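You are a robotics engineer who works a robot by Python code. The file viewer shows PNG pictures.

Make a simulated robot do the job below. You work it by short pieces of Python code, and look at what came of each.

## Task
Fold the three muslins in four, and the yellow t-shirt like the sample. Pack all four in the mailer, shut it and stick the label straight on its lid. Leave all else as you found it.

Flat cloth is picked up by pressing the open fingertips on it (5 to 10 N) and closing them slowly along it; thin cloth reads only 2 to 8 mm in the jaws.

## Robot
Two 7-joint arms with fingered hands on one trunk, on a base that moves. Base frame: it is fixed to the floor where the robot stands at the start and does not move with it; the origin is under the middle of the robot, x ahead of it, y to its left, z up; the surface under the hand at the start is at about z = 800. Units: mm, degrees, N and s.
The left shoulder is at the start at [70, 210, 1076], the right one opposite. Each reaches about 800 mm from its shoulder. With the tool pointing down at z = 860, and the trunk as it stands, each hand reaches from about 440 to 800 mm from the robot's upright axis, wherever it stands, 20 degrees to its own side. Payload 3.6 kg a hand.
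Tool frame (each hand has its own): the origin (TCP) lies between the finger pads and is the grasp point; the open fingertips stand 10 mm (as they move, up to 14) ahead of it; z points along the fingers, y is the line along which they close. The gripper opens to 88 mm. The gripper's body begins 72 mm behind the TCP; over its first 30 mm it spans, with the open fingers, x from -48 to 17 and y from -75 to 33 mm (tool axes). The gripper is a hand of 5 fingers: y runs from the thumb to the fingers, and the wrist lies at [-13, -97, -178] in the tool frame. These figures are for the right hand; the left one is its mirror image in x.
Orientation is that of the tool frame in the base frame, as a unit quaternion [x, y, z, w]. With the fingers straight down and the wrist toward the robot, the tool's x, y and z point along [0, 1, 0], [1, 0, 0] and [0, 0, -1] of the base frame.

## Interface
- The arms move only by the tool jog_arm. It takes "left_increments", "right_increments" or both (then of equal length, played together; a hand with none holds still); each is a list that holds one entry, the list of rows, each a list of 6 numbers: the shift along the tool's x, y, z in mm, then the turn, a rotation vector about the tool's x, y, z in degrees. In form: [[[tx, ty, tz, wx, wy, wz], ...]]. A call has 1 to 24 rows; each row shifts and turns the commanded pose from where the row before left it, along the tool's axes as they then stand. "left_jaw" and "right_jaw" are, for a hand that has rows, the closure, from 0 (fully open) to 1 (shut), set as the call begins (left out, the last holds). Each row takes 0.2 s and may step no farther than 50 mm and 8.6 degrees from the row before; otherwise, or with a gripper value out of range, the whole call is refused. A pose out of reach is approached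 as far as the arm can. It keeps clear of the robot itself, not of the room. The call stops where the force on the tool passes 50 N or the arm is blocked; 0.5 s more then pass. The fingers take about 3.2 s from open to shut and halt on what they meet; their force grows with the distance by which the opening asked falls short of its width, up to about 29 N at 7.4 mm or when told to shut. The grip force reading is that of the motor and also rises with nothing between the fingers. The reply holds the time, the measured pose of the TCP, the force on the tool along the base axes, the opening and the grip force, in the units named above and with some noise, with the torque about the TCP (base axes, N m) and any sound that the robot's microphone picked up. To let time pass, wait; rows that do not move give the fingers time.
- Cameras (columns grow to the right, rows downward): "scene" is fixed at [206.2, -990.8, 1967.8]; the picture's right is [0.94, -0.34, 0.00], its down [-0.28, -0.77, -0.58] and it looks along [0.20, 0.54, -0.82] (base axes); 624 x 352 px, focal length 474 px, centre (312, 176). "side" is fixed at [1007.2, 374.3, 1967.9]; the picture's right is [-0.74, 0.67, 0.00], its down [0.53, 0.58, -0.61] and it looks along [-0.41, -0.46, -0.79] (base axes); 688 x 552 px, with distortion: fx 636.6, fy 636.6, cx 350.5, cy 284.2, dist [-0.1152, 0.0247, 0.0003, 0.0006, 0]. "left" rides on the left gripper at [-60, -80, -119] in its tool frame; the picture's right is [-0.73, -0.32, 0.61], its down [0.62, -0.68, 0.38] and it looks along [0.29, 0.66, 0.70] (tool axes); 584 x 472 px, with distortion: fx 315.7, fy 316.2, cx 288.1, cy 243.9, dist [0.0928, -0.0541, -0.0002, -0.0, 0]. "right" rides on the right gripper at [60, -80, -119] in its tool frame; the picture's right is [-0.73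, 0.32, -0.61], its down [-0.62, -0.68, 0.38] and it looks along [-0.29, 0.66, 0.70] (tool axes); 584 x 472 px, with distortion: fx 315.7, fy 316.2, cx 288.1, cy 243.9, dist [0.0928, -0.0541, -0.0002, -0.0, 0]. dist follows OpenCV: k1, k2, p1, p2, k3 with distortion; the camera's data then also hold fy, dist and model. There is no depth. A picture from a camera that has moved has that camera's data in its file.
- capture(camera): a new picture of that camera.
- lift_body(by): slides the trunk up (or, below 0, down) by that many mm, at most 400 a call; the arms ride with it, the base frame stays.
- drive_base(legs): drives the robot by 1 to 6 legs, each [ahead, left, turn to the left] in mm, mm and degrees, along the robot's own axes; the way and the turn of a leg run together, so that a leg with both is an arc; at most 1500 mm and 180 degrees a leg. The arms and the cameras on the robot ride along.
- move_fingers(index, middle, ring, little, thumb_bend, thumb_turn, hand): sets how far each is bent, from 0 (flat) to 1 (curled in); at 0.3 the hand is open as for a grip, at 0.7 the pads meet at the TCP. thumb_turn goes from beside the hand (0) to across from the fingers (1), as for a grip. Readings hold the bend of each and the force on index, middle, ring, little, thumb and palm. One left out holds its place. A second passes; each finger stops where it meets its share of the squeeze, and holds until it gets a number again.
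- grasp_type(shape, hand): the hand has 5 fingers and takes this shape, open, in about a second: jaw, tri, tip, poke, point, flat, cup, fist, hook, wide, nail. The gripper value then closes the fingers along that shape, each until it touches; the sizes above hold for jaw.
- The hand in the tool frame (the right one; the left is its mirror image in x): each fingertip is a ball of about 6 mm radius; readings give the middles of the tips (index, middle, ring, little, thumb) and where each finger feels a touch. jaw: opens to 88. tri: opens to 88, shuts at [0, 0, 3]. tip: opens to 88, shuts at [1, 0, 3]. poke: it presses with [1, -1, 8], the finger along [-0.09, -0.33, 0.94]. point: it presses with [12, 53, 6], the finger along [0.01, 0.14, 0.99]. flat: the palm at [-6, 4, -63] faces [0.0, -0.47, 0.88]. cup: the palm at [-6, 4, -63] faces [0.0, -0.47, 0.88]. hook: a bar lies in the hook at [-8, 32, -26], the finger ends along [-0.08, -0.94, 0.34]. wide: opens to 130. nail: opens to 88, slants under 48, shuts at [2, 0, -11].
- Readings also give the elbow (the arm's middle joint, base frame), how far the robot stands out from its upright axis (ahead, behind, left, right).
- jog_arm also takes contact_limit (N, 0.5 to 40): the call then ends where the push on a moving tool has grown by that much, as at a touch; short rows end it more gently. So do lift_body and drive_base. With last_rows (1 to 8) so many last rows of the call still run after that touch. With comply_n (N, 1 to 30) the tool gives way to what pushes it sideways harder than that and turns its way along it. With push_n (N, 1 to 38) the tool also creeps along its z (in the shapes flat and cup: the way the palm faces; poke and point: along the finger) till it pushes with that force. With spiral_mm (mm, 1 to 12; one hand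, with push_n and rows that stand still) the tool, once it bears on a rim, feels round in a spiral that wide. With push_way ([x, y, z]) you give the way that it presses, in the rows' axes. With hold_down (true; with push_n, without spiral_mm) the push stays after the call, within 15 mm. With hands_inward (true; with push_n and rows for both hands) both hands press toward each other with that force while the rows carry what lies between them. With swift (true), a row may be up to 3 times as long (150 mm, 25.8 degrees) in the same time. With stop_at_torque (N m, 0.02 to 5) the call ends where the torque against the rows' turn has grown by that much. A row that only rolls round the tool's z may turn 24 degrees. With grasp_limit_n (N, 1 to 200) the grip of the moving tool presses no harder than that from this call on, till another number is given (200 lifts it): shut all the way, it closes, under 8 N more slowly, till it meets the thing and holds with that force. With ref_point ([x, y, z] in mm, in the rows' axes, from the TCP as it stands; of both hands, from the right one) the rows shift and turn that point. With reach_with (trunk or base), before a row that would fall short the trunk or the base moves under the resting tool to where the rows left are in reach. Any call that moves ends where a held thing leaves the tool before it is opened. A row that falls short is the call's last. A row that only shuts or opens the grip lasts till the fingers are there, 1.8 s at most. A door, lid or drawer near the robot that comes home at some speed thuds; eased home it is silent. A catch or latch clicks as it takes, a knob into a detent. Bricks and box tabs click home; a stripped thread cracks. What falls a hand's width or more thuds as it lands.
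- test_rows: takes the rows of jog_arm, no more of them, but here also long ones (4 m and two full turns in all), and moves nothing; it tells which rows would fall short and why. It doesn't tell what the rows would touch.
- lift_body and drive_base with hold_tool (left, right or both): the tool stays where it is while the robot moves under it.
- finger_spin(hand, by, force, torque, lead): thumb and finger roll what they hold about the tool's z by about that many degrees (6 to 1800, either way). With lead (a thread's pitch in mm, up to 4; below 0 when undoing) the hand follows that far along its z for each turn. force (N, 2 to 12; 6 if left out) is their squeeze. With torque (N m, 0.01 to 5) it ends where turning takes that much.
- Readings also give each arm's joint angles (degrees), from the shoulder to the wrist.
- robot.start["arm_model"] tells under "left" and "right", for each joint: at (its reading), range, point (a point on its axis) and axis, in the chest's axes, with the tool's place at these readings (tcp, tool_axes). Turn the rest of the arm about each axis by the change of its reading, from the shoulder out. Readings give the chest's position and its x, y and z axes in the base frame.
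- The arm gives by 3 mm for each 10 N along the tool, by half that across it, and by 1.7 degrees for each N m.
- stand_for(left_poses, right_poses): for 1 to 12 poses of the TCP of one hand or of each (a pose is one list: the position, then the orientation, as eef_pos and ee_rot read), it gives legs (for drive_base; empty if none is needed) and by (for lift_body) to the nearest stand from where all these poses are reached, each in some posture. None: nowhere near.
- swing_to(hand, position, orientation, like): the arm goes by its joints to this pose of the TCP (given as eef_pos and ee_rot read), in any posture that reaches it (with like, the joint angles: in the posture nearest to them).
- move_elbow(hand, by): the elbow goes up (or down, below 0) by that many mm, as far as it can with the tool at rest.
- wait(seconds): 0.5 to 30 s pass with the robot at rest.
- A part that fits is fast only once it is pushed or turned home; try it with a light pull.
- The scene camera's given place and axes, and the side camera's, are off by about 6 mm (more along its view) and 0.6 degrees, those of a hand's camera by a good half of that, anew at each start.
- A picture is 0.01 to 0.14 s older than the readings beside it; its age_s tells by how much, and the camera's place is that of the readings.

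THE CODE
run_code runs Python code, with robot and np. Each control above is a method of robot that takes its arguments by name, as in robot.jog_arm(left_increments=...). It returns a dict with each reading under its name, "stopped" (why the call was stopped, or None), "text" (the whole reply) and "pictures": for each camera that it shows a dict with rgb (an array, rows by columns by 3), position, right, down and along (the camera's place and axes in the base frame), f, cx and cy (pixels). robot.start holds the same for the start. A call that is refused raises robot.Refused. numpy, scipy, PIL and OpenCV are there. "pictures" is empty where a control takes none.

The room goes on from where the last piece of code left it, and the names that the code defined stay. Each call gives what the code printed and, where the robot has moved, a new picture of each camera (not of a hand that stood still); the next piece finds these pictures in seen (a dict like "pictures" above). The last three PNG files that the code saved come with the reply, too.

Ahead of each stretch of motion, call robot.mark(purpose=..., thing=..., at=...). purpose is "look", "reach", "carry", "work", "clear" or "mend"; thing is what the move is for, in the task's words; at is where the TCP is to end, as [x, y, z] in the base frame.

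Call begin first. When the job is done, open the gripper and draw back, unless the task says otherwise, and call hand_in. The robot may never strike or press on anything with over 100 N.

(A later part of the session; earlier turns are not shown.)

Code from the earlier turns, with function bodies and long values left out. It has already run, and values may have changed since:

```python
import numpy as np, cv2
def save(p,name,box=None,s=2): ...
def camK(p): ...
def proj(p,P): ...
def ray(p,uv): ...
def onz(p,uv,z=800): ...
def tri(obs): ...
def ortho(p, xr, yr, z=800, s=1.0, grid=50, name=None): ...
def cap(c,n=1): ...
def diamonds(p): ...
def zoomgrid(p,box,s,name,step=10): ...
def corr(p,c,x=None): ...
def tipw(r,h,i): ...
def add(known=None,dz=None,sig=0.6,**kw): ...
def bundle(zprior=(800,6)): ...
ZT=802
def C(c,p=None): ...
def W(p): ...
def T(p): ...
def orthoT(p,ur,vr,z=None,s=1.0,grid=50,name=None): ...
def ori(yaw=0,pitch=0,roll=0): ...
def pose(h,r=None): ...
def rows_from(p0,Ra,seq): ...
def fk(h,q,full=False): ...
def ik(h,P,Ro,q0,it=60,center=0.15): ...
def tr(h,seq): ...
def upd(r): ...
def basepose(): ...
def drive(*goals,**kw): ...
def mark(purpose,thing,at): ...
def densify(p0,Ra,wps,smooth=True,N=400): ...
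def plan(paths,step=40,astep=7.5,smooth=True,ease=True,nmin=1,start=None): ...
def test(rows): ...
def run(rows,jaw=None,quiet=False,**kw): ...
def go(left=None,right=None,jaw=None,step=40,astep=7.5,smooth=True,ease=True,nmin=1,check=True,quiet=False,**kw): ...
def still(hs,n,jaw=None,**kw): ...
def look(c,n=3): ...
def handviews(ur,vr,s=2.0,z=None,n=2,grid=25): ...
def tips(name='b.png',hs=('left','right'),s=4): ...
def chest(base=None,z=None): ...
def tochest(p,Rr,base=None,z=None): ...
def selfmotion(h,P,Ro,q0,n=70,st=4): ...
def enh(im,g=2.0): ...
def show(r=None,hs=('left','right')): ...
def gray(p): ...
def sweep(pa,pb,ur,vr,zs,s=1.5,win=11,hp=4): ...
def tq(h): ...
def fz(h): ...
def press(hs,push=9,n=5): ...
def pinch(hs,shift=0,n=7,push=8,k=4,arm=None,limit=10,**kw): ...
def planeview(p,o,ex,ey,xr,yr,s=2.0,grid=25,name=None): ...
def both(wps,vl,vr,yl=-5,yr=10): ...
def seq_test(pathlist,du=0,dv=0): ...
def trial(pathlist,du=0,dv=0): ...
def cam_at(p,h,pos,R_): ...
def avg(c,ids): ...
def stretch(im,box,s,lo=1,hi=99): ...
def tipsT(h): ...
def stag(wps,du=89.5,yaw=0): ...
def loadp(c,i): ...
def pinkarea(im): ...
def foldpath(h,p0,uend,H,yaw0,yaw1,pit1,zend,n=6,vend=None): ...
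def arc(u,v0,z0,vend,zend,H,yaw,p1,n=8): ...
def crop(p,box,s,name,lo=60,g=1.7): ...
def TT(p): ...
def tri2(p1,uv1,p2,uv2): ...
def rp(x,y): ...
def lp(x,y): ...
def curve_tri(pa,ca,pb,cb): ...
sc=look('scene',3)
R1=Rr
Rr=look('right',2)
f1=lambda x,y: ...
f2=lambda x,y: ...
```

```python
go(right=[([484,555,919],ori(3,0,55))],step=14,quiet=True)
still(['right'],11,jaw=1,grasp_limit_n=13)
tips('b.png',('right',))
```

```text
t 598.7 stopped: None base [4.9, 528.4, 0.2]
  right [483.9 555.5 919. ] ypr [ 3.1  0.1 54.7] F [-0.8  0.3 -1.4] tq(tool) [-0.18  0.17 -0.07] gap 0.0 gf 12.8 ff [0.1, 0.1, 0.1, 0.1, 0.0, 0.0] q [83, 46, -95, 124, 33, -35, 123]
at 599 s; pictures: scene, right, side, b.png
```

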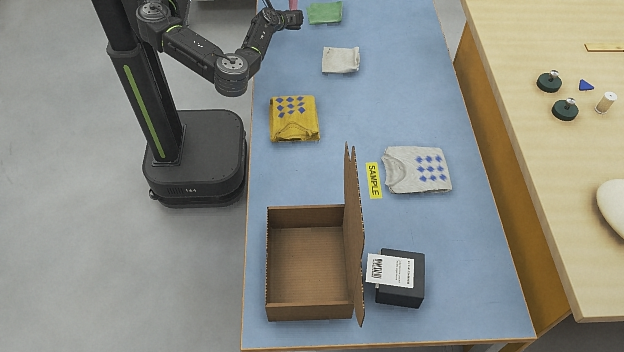

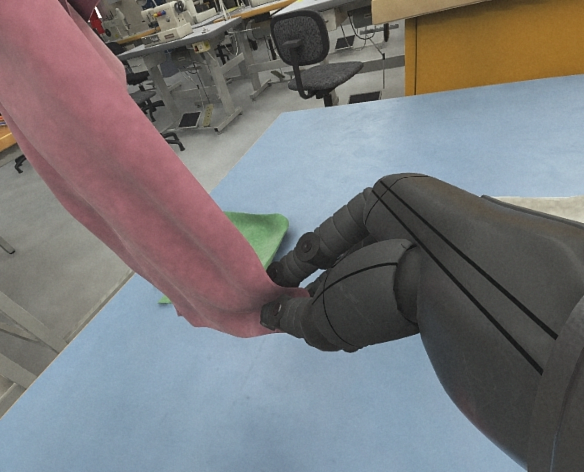

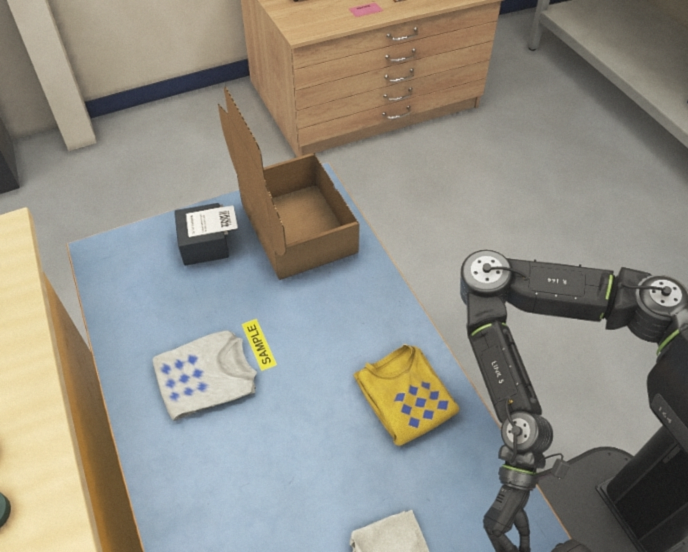

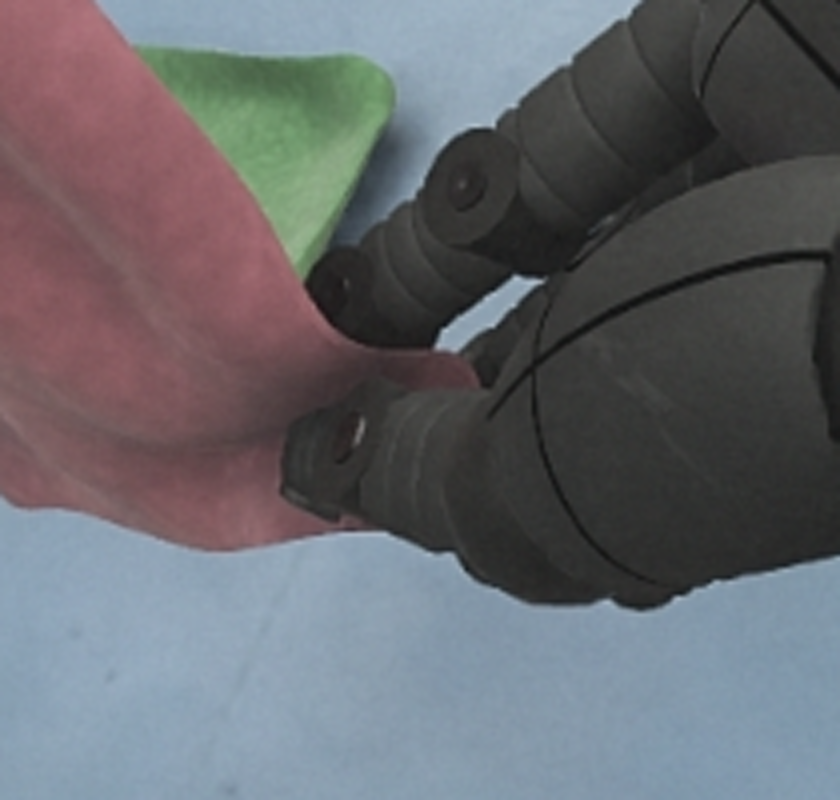

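```python
mark('mend','pink muslin',[500,428,985])
go(left=[([507,645,1060],ori(-50)),([500,650,985],ori(-3))],right=[([492,485,935],ori(3,0,32)),([500,430,985],ori(3,0,0))],step=26,astep=6)
sc=look('scene',3); Rr=look('right',2); L=look('left',2)
save(sc,'a.png',(240,0,360,100),7)
```

```text
t 603.1 stopped: None base [4.9, 528.4, 0.2]
  left [500.6 650.4 985.5] ypr [-3.5  0.1 -0.1] F [-1.1 -0.6  0.4] tq(tool) [-0.07  0.07 -0.05] gap 0.0 gf 12.9 ff [0.0, 0.0, 0.0, 0.0, 0.0, 0.0] q [135, 40, -125, 121, 79, -60, 79]
  right [499.4 429.5 984.6] ypr [ 3.1 -0.   0. ] F [-1.   1.8 -0.4] tq(tool) [-0.13 -0.21  0.11] gap 0.0 gf 13.4 ff [0.1, 0.1, 0.0, 0.0, 0.0, 0.0] q [124, 39, -111, 120, 76, -69, 81]
at 604 s; pictures: scene, right, left, side, a.png
```

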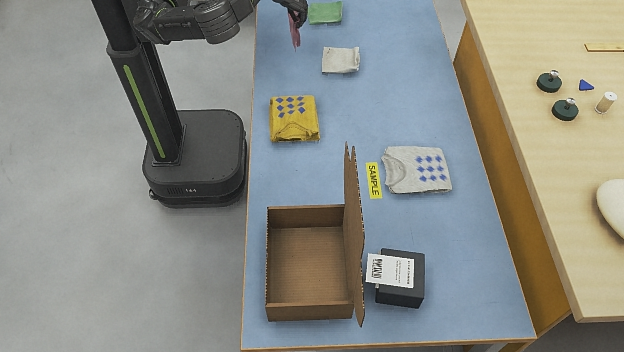

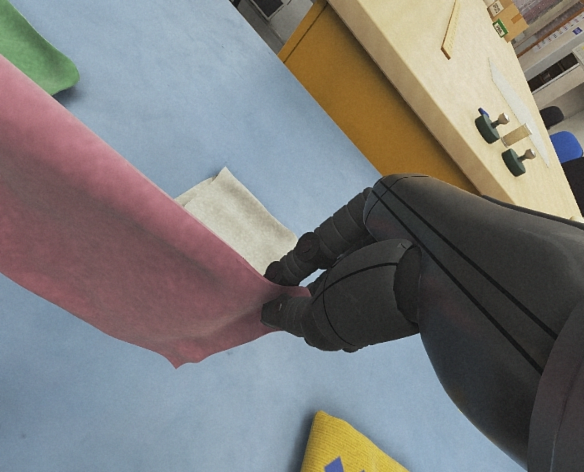

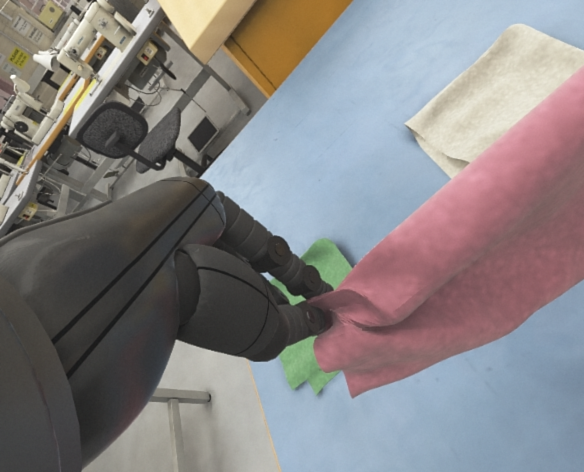

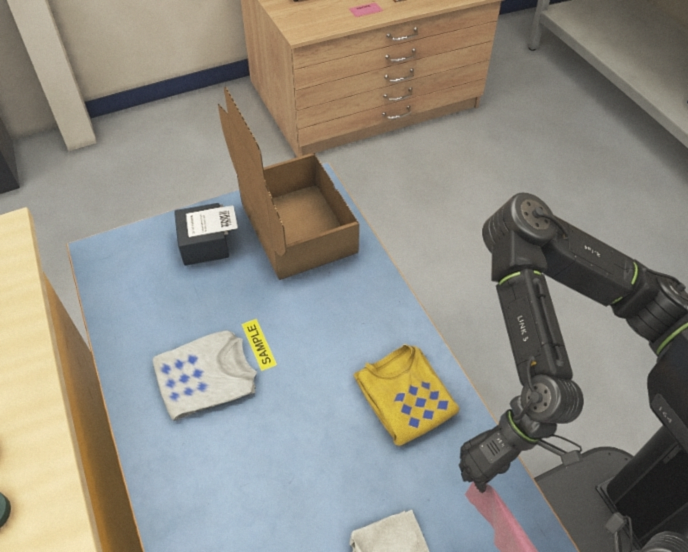

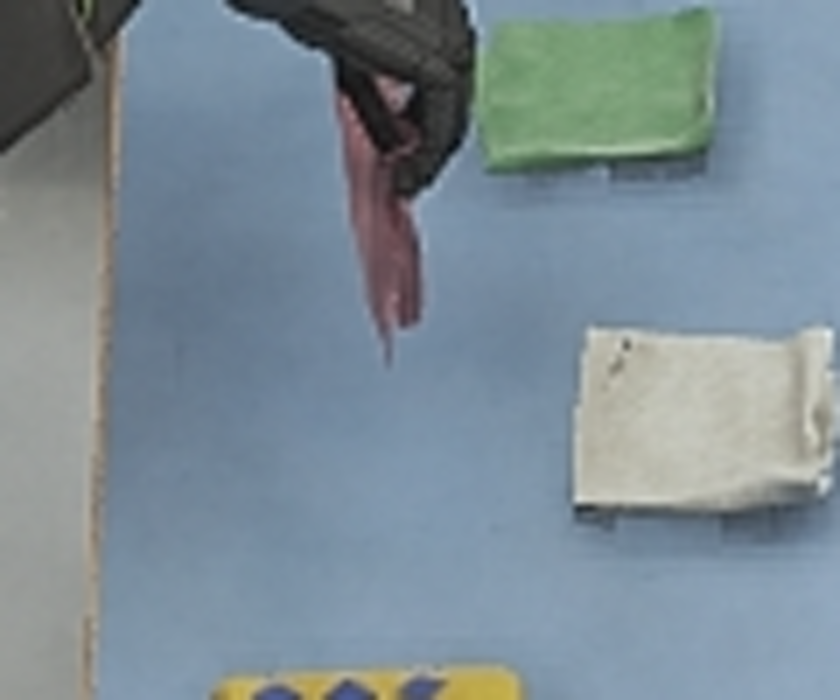

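```python
sc=look('scene',8); sd=look('side',4)
def onv(p,uv,v):
    o,d=ray(p,uv); d=np.ravel(d); o=np.ravel(o)
    a=np.ravel(T(o)); b=np.ravel(T(o+100*d)); t=(v-a[1])/(b[1]-a[1]); return (a+t*(b-a)).round(1)
print(onv(sc,(295.1,51.8),416),onv(sc,(298.2,46),416))
print('near right corner',tri2(Rr,(176,368),sc,(295.1,51.8)))
for u in (490,500,510):
    o,d=ray(L,(352,398)); d=np.ravel(d); a=np.ravel(T(o)); b=np.ravel(T(o+100*d)); t=(u-a[0])/(b[0]-a[0]); print('near left corner',(a+t*(b-a)).round(1))
crop(sc,(280,10,320,60),18,'a.png',lo=40,g=1.6)
crop(sd,(450,470,550,552),9,'b.png',lo=40,g=1.6)
planeview(Rr,np.array([500,420,990.]),np.array([0,1,0.]),np.array([0,0,1.]),(-30,200),(-160,20),4,25,'c.png')
```

```text
[490.1 416.  865.7] [501.4 416.  890.4]
near right corner (array([488.3, 422.5, 859.4]), 3.8)
near left corner [490.  694.4 872.3]
near left corner [500.  708.6 839. ]
near left corner [510.  722.8 805.6]
at 604 s; pictures: a.png, b.png, c.png
```

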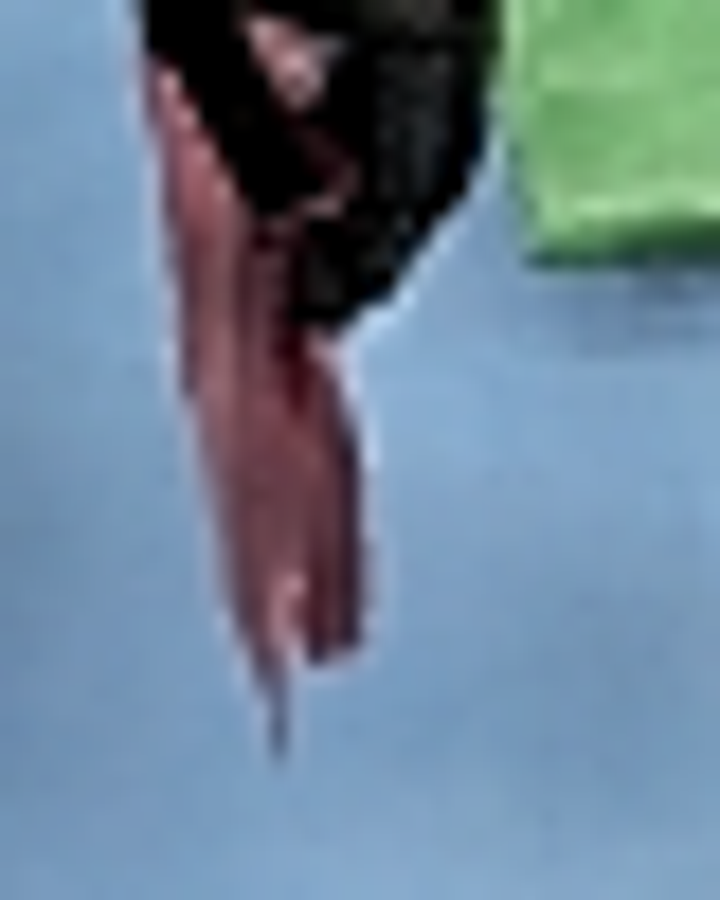

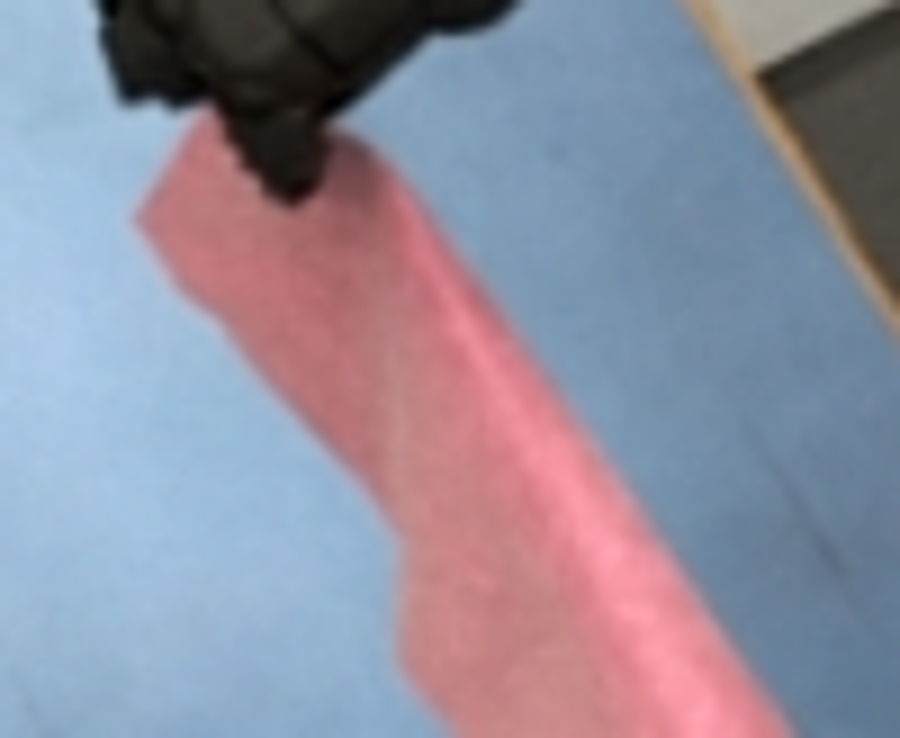

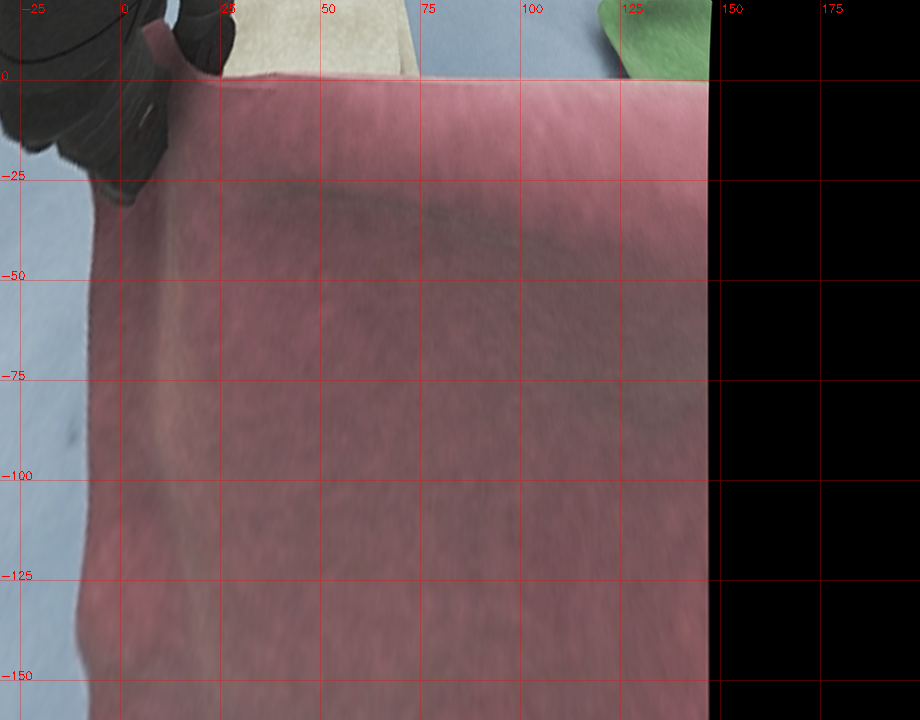

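```python
mark('mend','pink muslin',[597,90,985])
drive((102,190,0))
pl,pr=pose('left')[0],pose('right')[0]
vl,vr=pl[1]+1,pr[1]-1
st=[(600,948,0)]
sw=[(643,928,0),(705,872,-4),(757,821,-10)]
f=lambda w,v,y:[([u,v,z],ori(y,p)) for u,z,p in w]
trial([{'left':f(st,vl,-3),'right':f(st,vr,3)},{'left':f(sw+[(775,821,-6)],vl,-3),'right':f(sw+[(775,821,-6)],vr,3)}])
```

```text
t 606.2 stopped: None base [95.0, 197.1, -0.5]
  left [596.7 317.1 985.7] ypr [-3.7  0.1 -0.1] F [-0.1 -0.3  0.3] tq(tool) [0.02 0.01 0.02] gap 0.0 gf 12.6 ff [0.1, 0.1, 0.1, 0.2, 0.1, 0.0] q [135, 40, -125, 121, 79, -60, 79]
  right [594.2  96.  985.3] ypr [ 2.7  0.  -0.2] F [-0.8  0.8  0.5] tq(tool) [-0.04 -0.08  0.03] gap 0.0 gf 13.0 ff [0.0, 0.0, 0.1, 0.0, 0.0, 0.0] q [124, 39, -111, 120, 76, -69, 81]
every row is in reach
left fingertips at the last pose, as now bent (base frame): [[832.0, 56.0, 818.0], [837.0, 77.0, 817.0], [841.0, 88.0, 821.0], [848.0, 99.0, 831.0], [829.0, 68.0, 819.0]]
right fingertips at the last pose, as now bent (base frame): [[772.0, -136.0, 817.0], [764.0, -156.0, 817.0], [760.0, -167.0, 820.0], [761.0, -181.0, 830.0], [764.0, -143.0, 819.0]]
at 606 s; pictures: scene, right, left, side
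```

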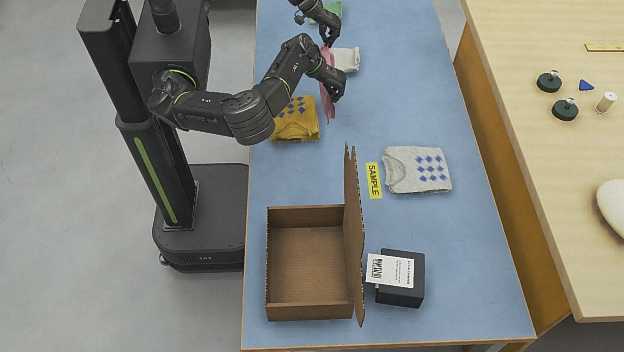

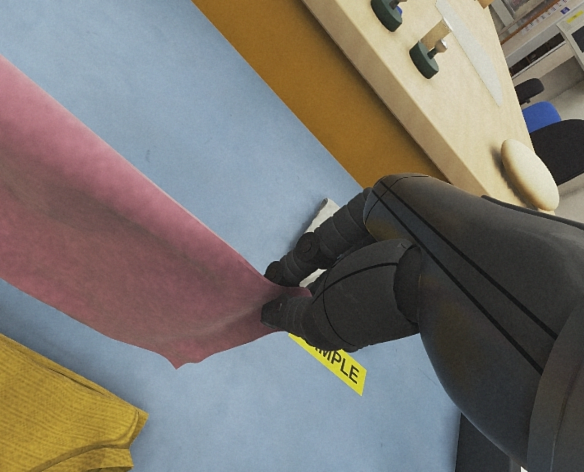

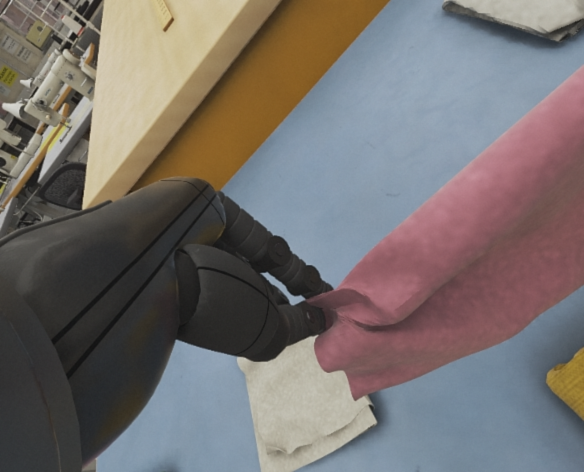

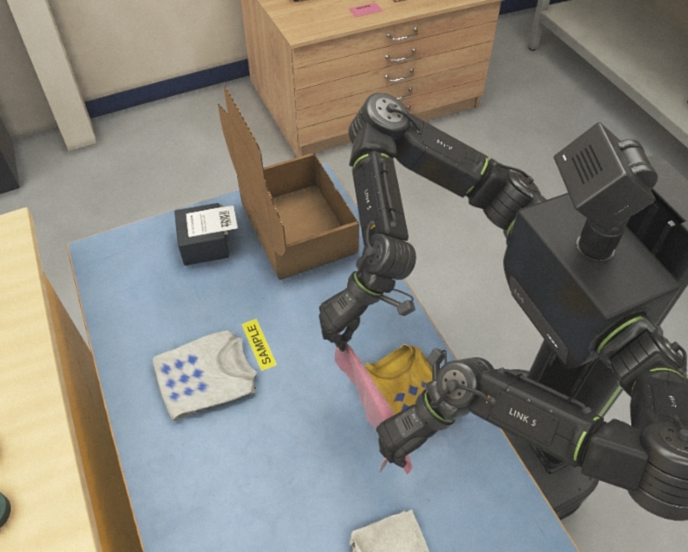

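```python
vl,vr=313,90
go(left=f([(588,950,0)],vl,-3),right=f([(588,950,0)],vr,3),step=22,quiet=True)
sw=[(630,930,0),(690,873,-4),(741,821,-10)]
rows=plan({'left':f(sw,vl,-3),'right':f(sw,vr,3)},step=42,ease=False)
run(rows)
sc=look('scene',3); sd=look('side',3)
save(sc,'a.png',(300,50,420,160),7); save(sd,'b.png',(240,330,420,520),5)
```

```text
t 611.9 stopped: None base [95.0, 197.1, -0.5]
  left [742.  313.9 820.8] ypr [ -2.7 -10.1   0.1] F [-0.6 -0.1  0.1] tq(tool) [-0.05 -0.03  0.03] gap 0.0 gf 13.1 ff [0.1, 0.1, 0.0, 0.0, 0.0, 0.1] q [102, 23, -122, 74, 86, -49, 54]
  right [740.9  90.  821.5] ypr [  3.  -10.1   0.3] F [-0.7  0.8  0.3] tq(tool) [-0.1  -0.09  0.04] gap 0.0 gf 12.8 ff [0.0, 0.0, 0.0, 0.0, 0.0, 0.0] q [97, 22, -115, 73, 81, -53, 54]
at 612 s; pictures: scene, right, left, side, a.png, b.png
```

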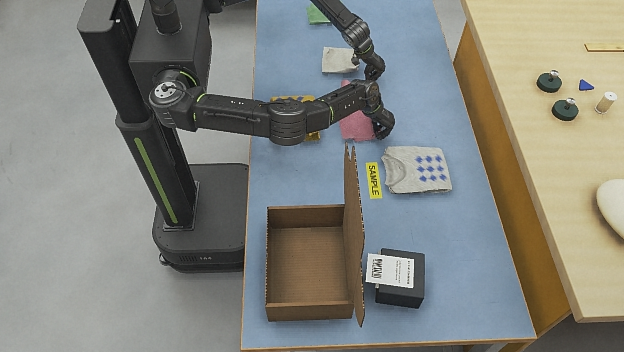

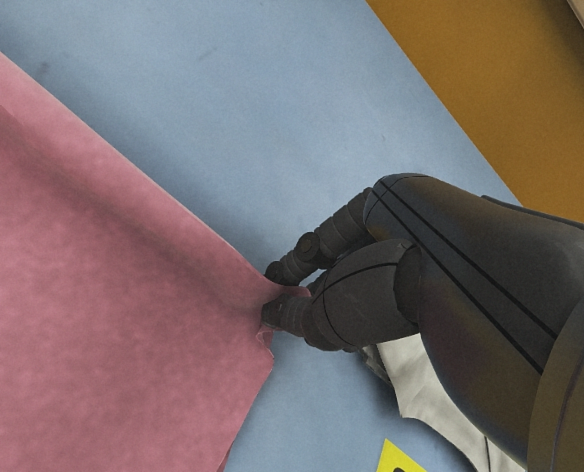

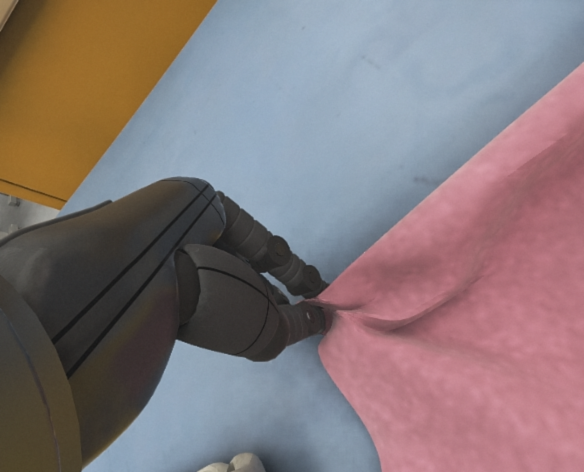

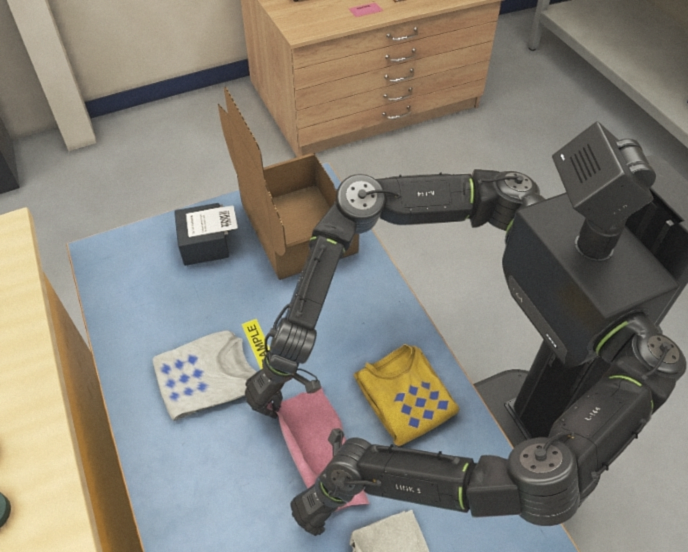

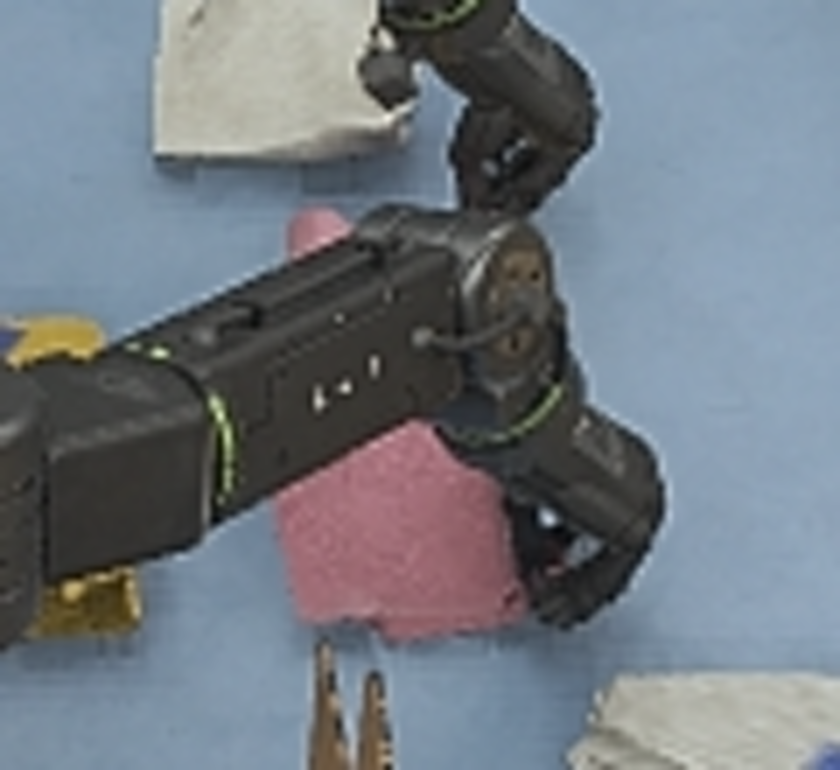

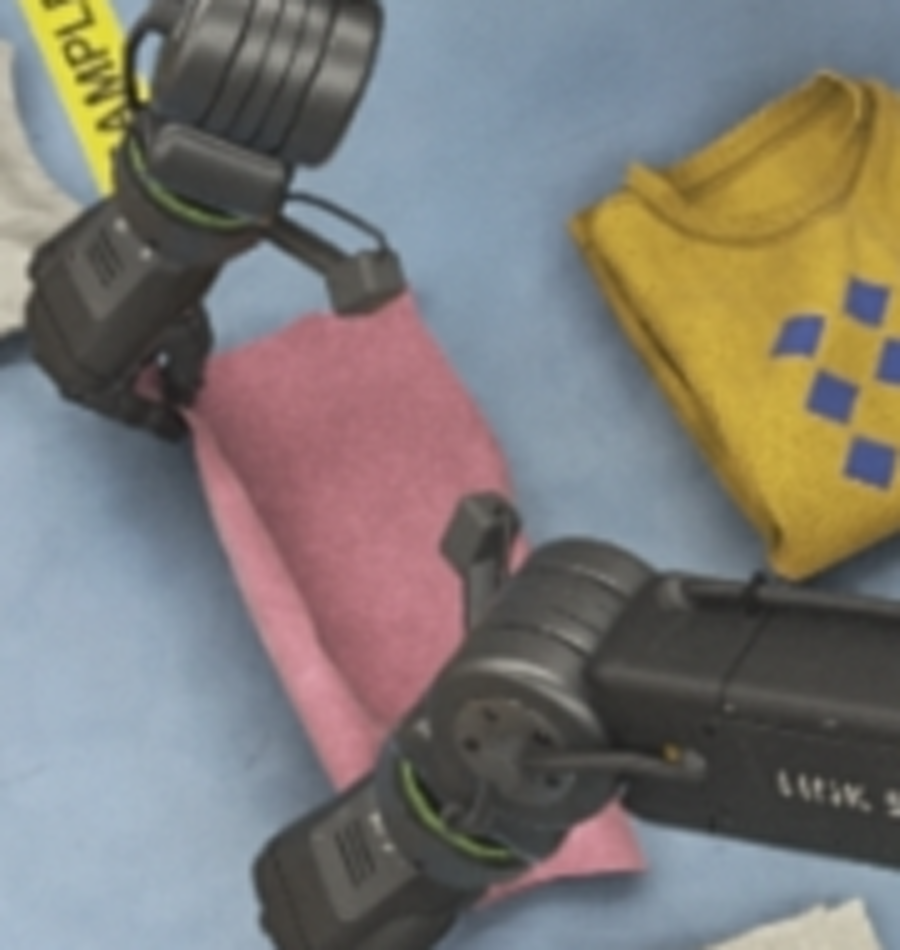

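```python
go(left=f([(756,820,-6)],vl,-3),right=f([(764,819,-6)],vr+3,3),jaw=0.64,step=4.5,ease=False,quiet=True)
go(left=[([757,313,850],ori(-6,-3)),([730,305,915],ori(-45))],right=[([764,96,852],ori(6,-3)),([665,100,915],ori(45))],step=32)
sc=look('scene',4); sd=look('side',4)
orthoT(sd,(580,800),(40,380),ZT+2,2.8,25,'b.png')
handviews((580,800),(40,380),2.4)
```

```text
t 616.6 stopped: None base [95.0, 197.1, -0.5]
  left [729.8 305.5 915.2] ypr [-45.1   0.    0.1] F [-0.5  0.3  0.3] tq(tool) [-0.01  0.02  0.02] gap 32.2 gf 0.0 ff [0.1, 0.0, 0.0, 0.1, 0.0, 0.1] q [103, 35, -107, 80, 104, -45, -4]
  right [664.9  99.3 915.2] ypr [44.9  0.3  0. ] F [-0.6  0.8  0.9] tq(tool) [ 0.05 -0.12  0.07] gap 30.8 gf 0.1 ff [0.1, 0.0, 0.0, 0.0, 0.1, 0.0] q [105, 41, -108, 98, 92, -45, 14]
at 617 s; pictures: scene, right, left, side, b.png, a.png
```

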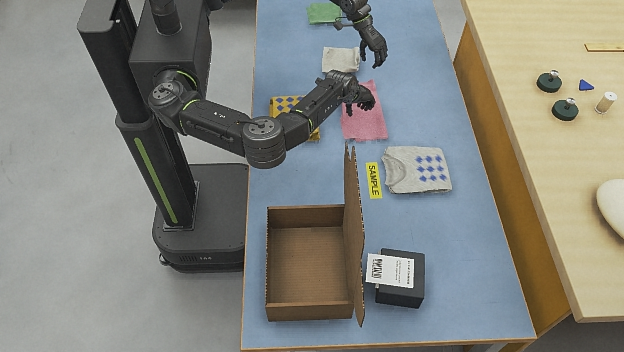

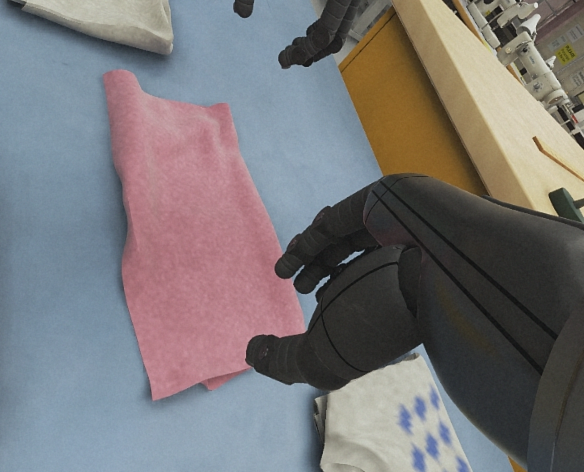

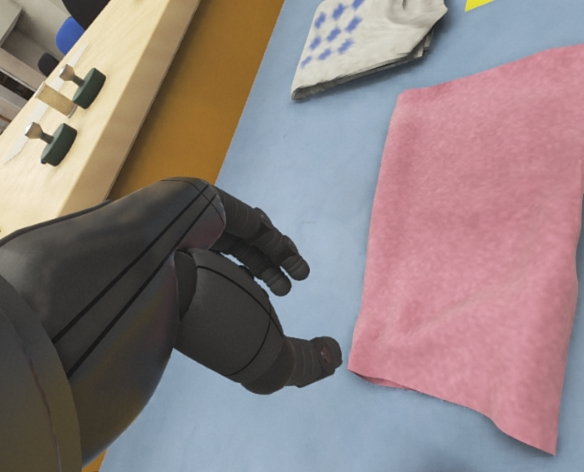

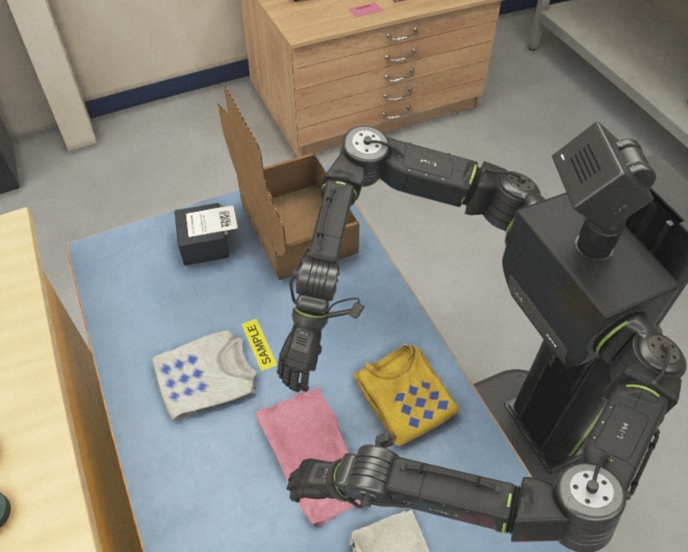

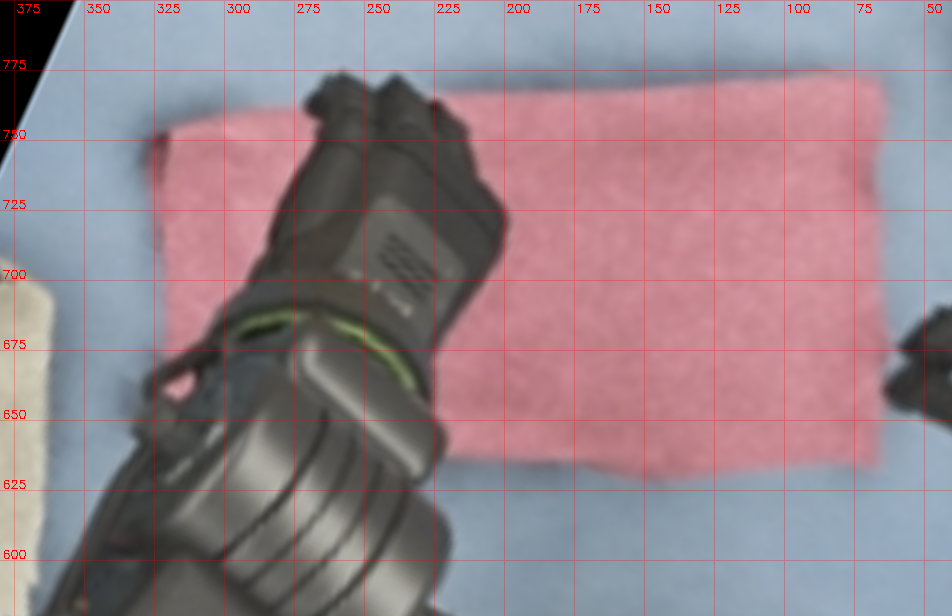

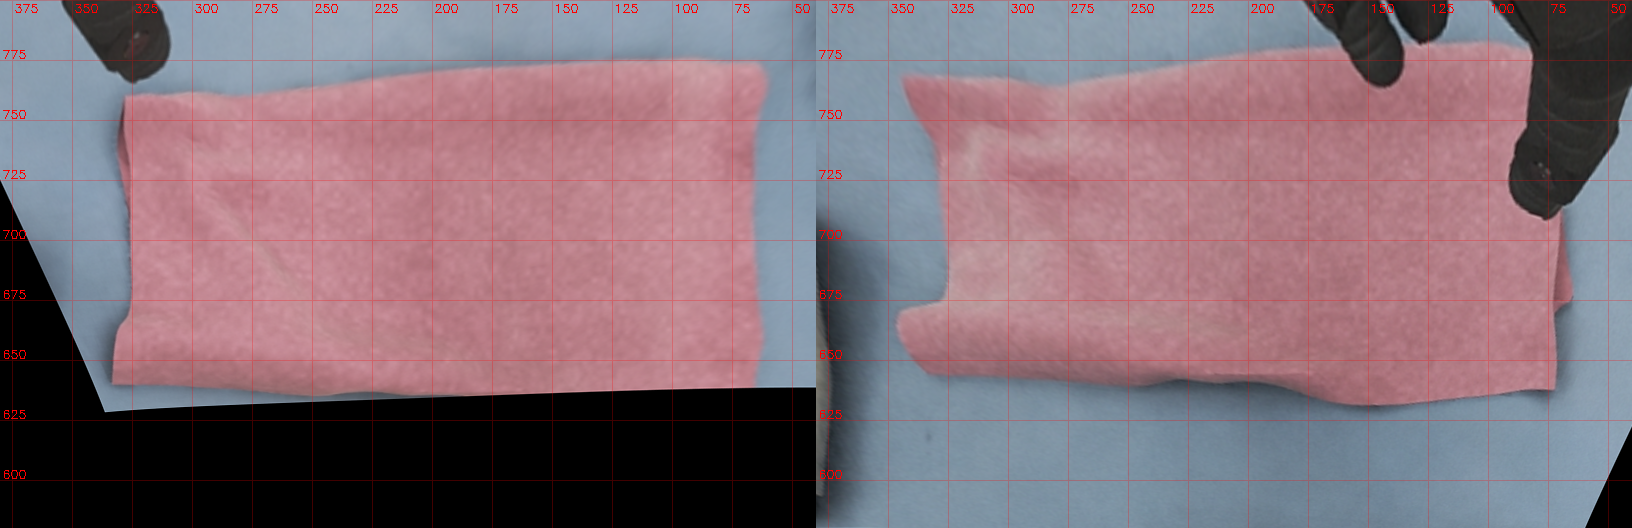

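```python
mark('mend','pink muslin',[649,99,811])
gl=[([690,345,900],ori(-62)),([655,345,875],ori(-75))]
gr=[([652,99,860],ori(78)),([649,99,817],ori(88))]
go(left=gl,right=gr,jaw=0.60,step=25,quiet=True)
a=press(['right'],10)
L=look('left',3); Rr=look('right',3)
crop(L,(230,180,584,472),2.8,'a.png',lo=30,g=1.4); crop(Rr,(130,100,400,420),3,'b.png',lo=30,g=1.5)
```

```text
t 620.3 stopped: None base [95.0, 197.1, -0.5]
  right [648.4 100.  810.8] ypr [88.2  0.2 -0.3] F [-2.3  0.9 10.5] tq(tool) [ 0.06 -0.19  0.03] gap 35.3 gf 0.1 ff [0.1, 0.0, 0.0, 0.0, 0.0, 0.0] q [84, 37, -96, 80, 117, -55, -56]
right push 9.4 arm toward fingers 10.3 half span 23.6
at 620 s; pictures: scene, right, left, side, a.png, b.png
```

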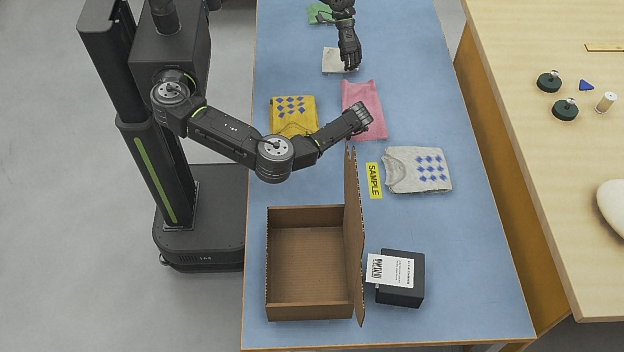

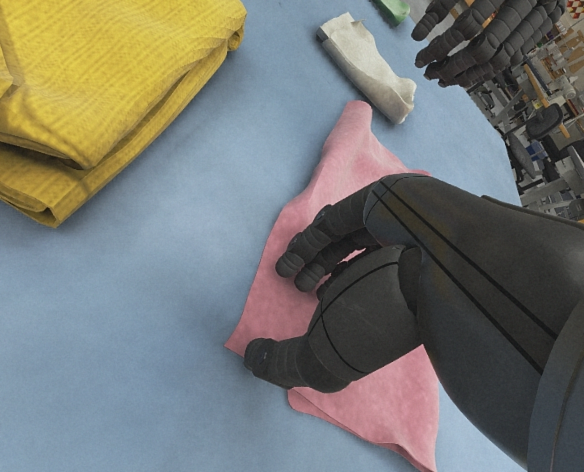

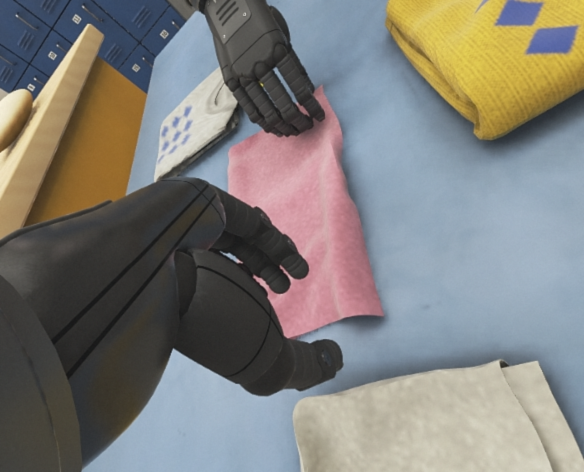

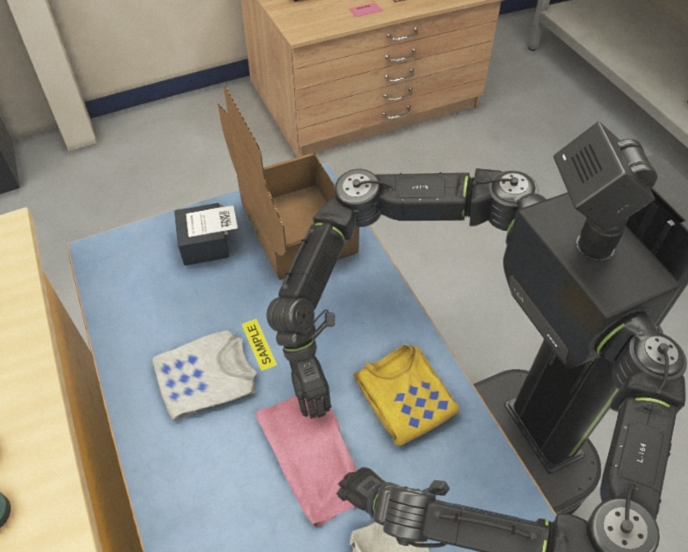

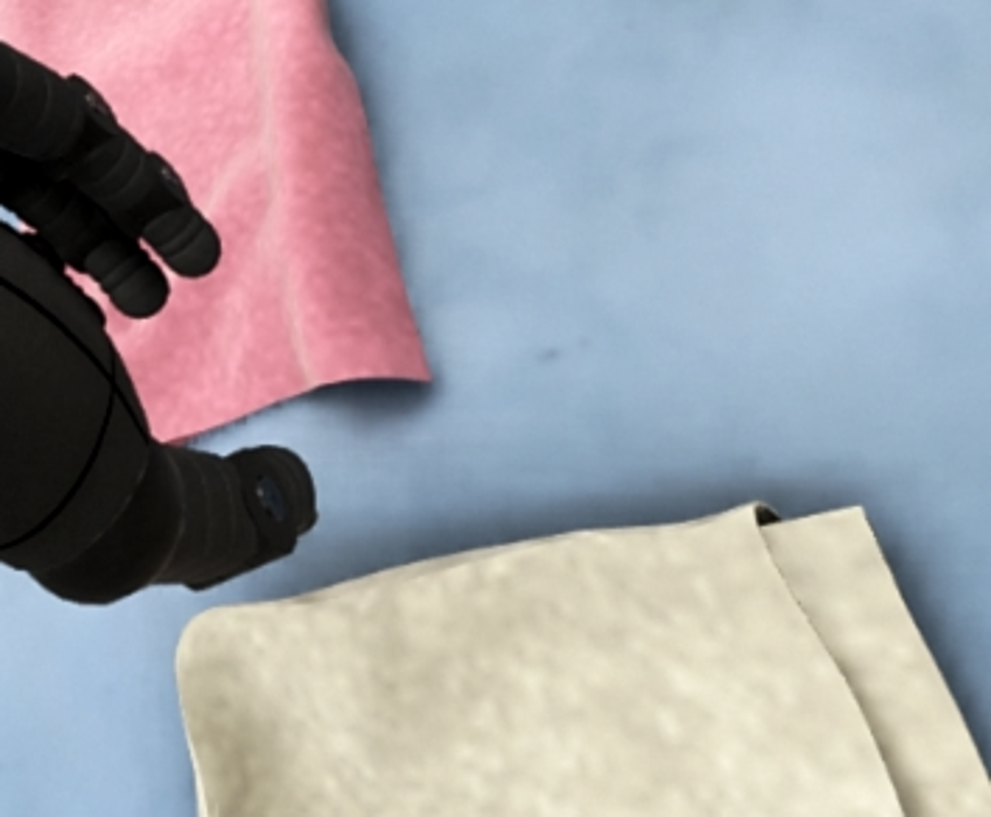

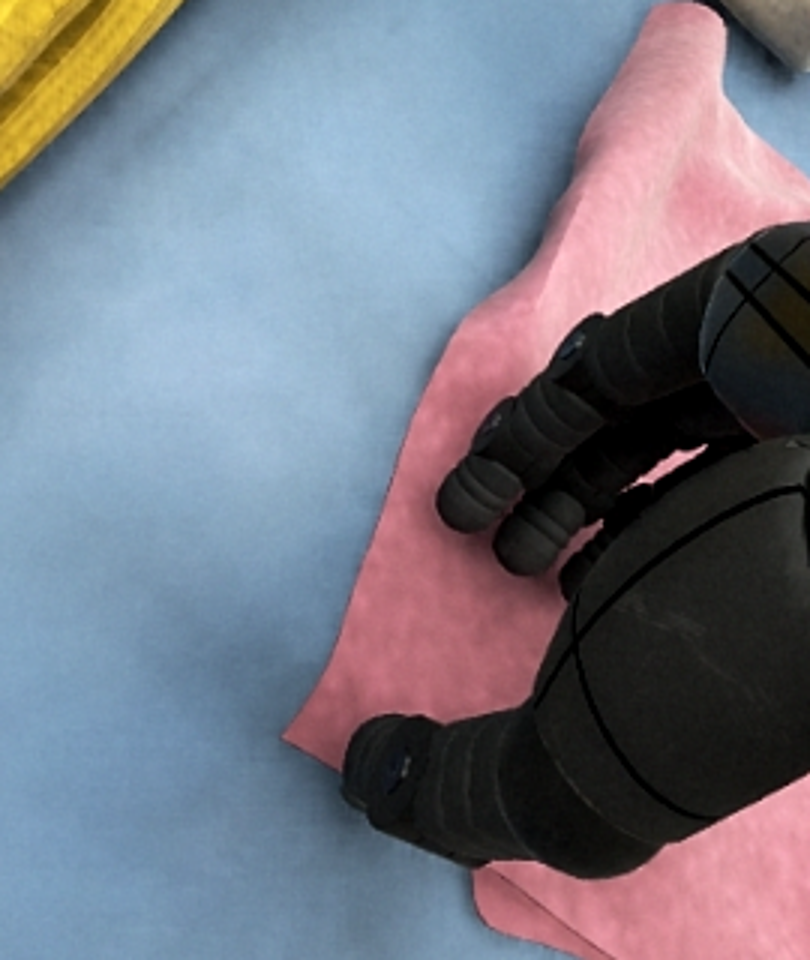

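```python
pinch(['right'],shift=0,push=10,n=10,limit=13,arm=a,quiet=True)
L=look('left',2)
orthoT(L,(600,720),(270,370),812,6,10,'a.png')
tips('b.png',('right',))
```

```text
at 623 s; pictures: scene, right, side, a.png, b.png
```

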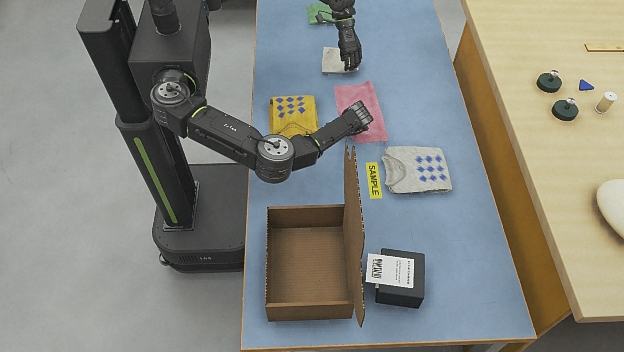

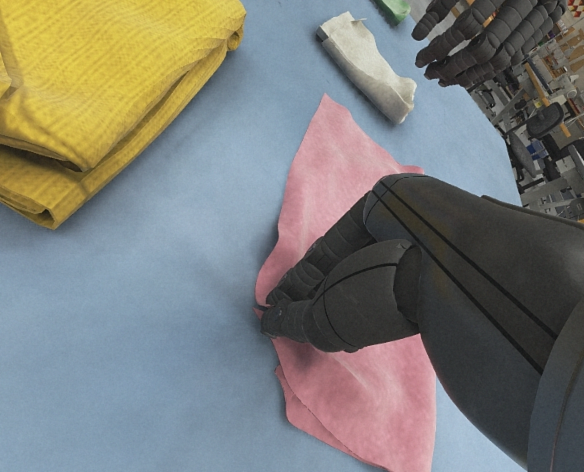

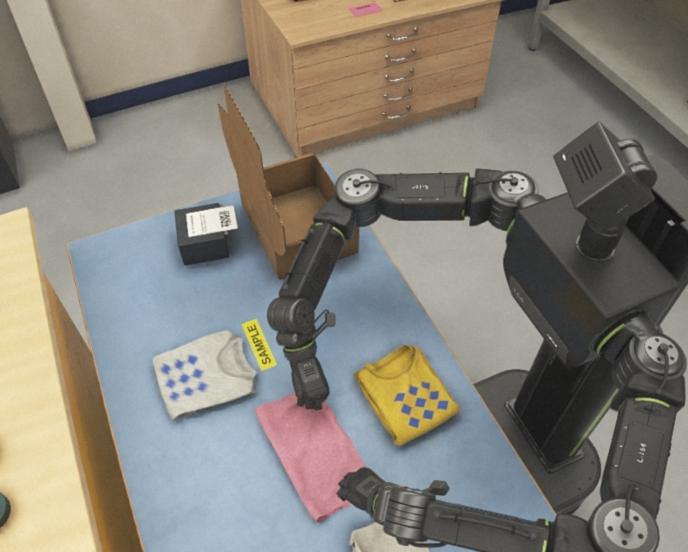

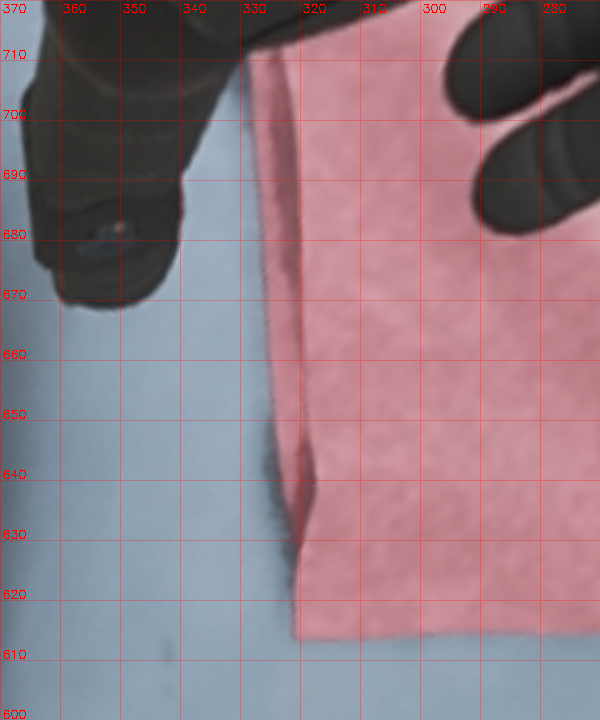

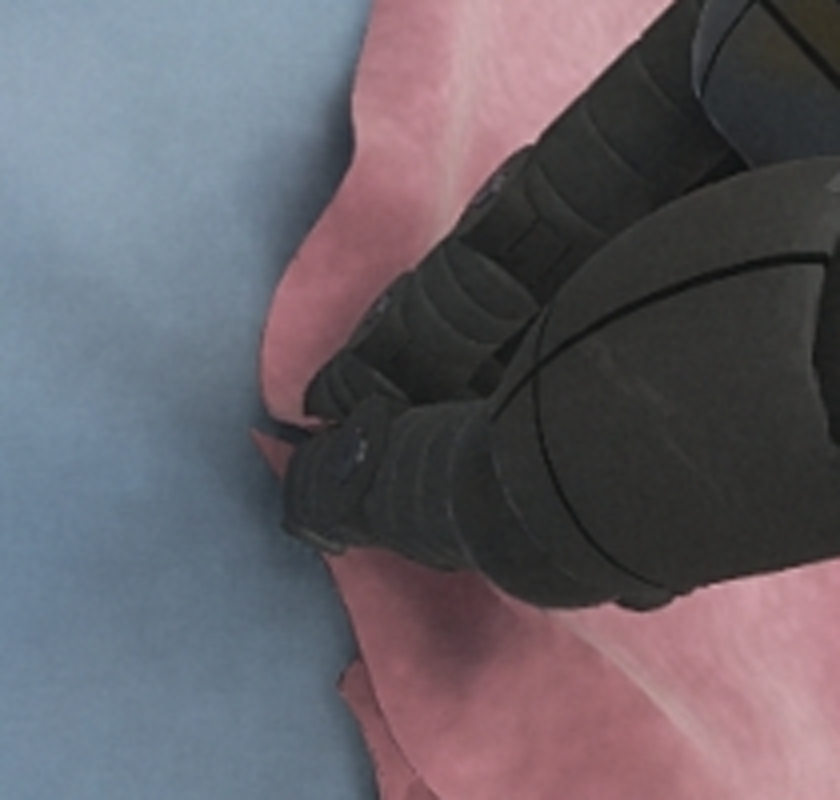

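```python
go(right=[([660,100,850],ori(82)),([705,102,905],ori(68)),([742,100,922],ori(55))],left=[([625,300,895],ori(-80))],step=22)
L=look('left',3); Rr=look('right',3); sd=look('side',4); sc=look('scene',4)
crop(L,(170,0,470,300),3.2,'a.png',lo=30,g=1.4); crop(Rr,(60,150,400,472),3,'b.png',lo=30,g=1.5)
orthoT(sd,(580,800),(40,380),ZT+2,2.8,25,'c.png')
```

```text
t 625.5 stopped: None base [95.0, 197.1, -0.5]
  left [626.  300.  894.7] ypr [-80.2   0.1  -0.2] F [-0.7  0.7  0.1] tq(tool) [-0.06  0.04 -0.02] gap 35.0 gf 0.0 ff [0.1, 0.0, 0.1, 0.1, 0.1, 0.1] q [97, 45, -100, 95, 117, -54, -39]
  right [743.2  99.1 917.2] ypr [54.8 -0.1  0.5] F [-1.   0.7  0.1] tq(tool) [ 0.03 -0.17  0.06] gap 0.0 gf 12.8 ff [0.0, 0.0, 0.1, 0.0, 0.1, 0.0] q [97, 30, -98, 68, 110, -53, -22]
at 626 s; pictures: scene, right, left, side, a.png, b.png, c.png
```

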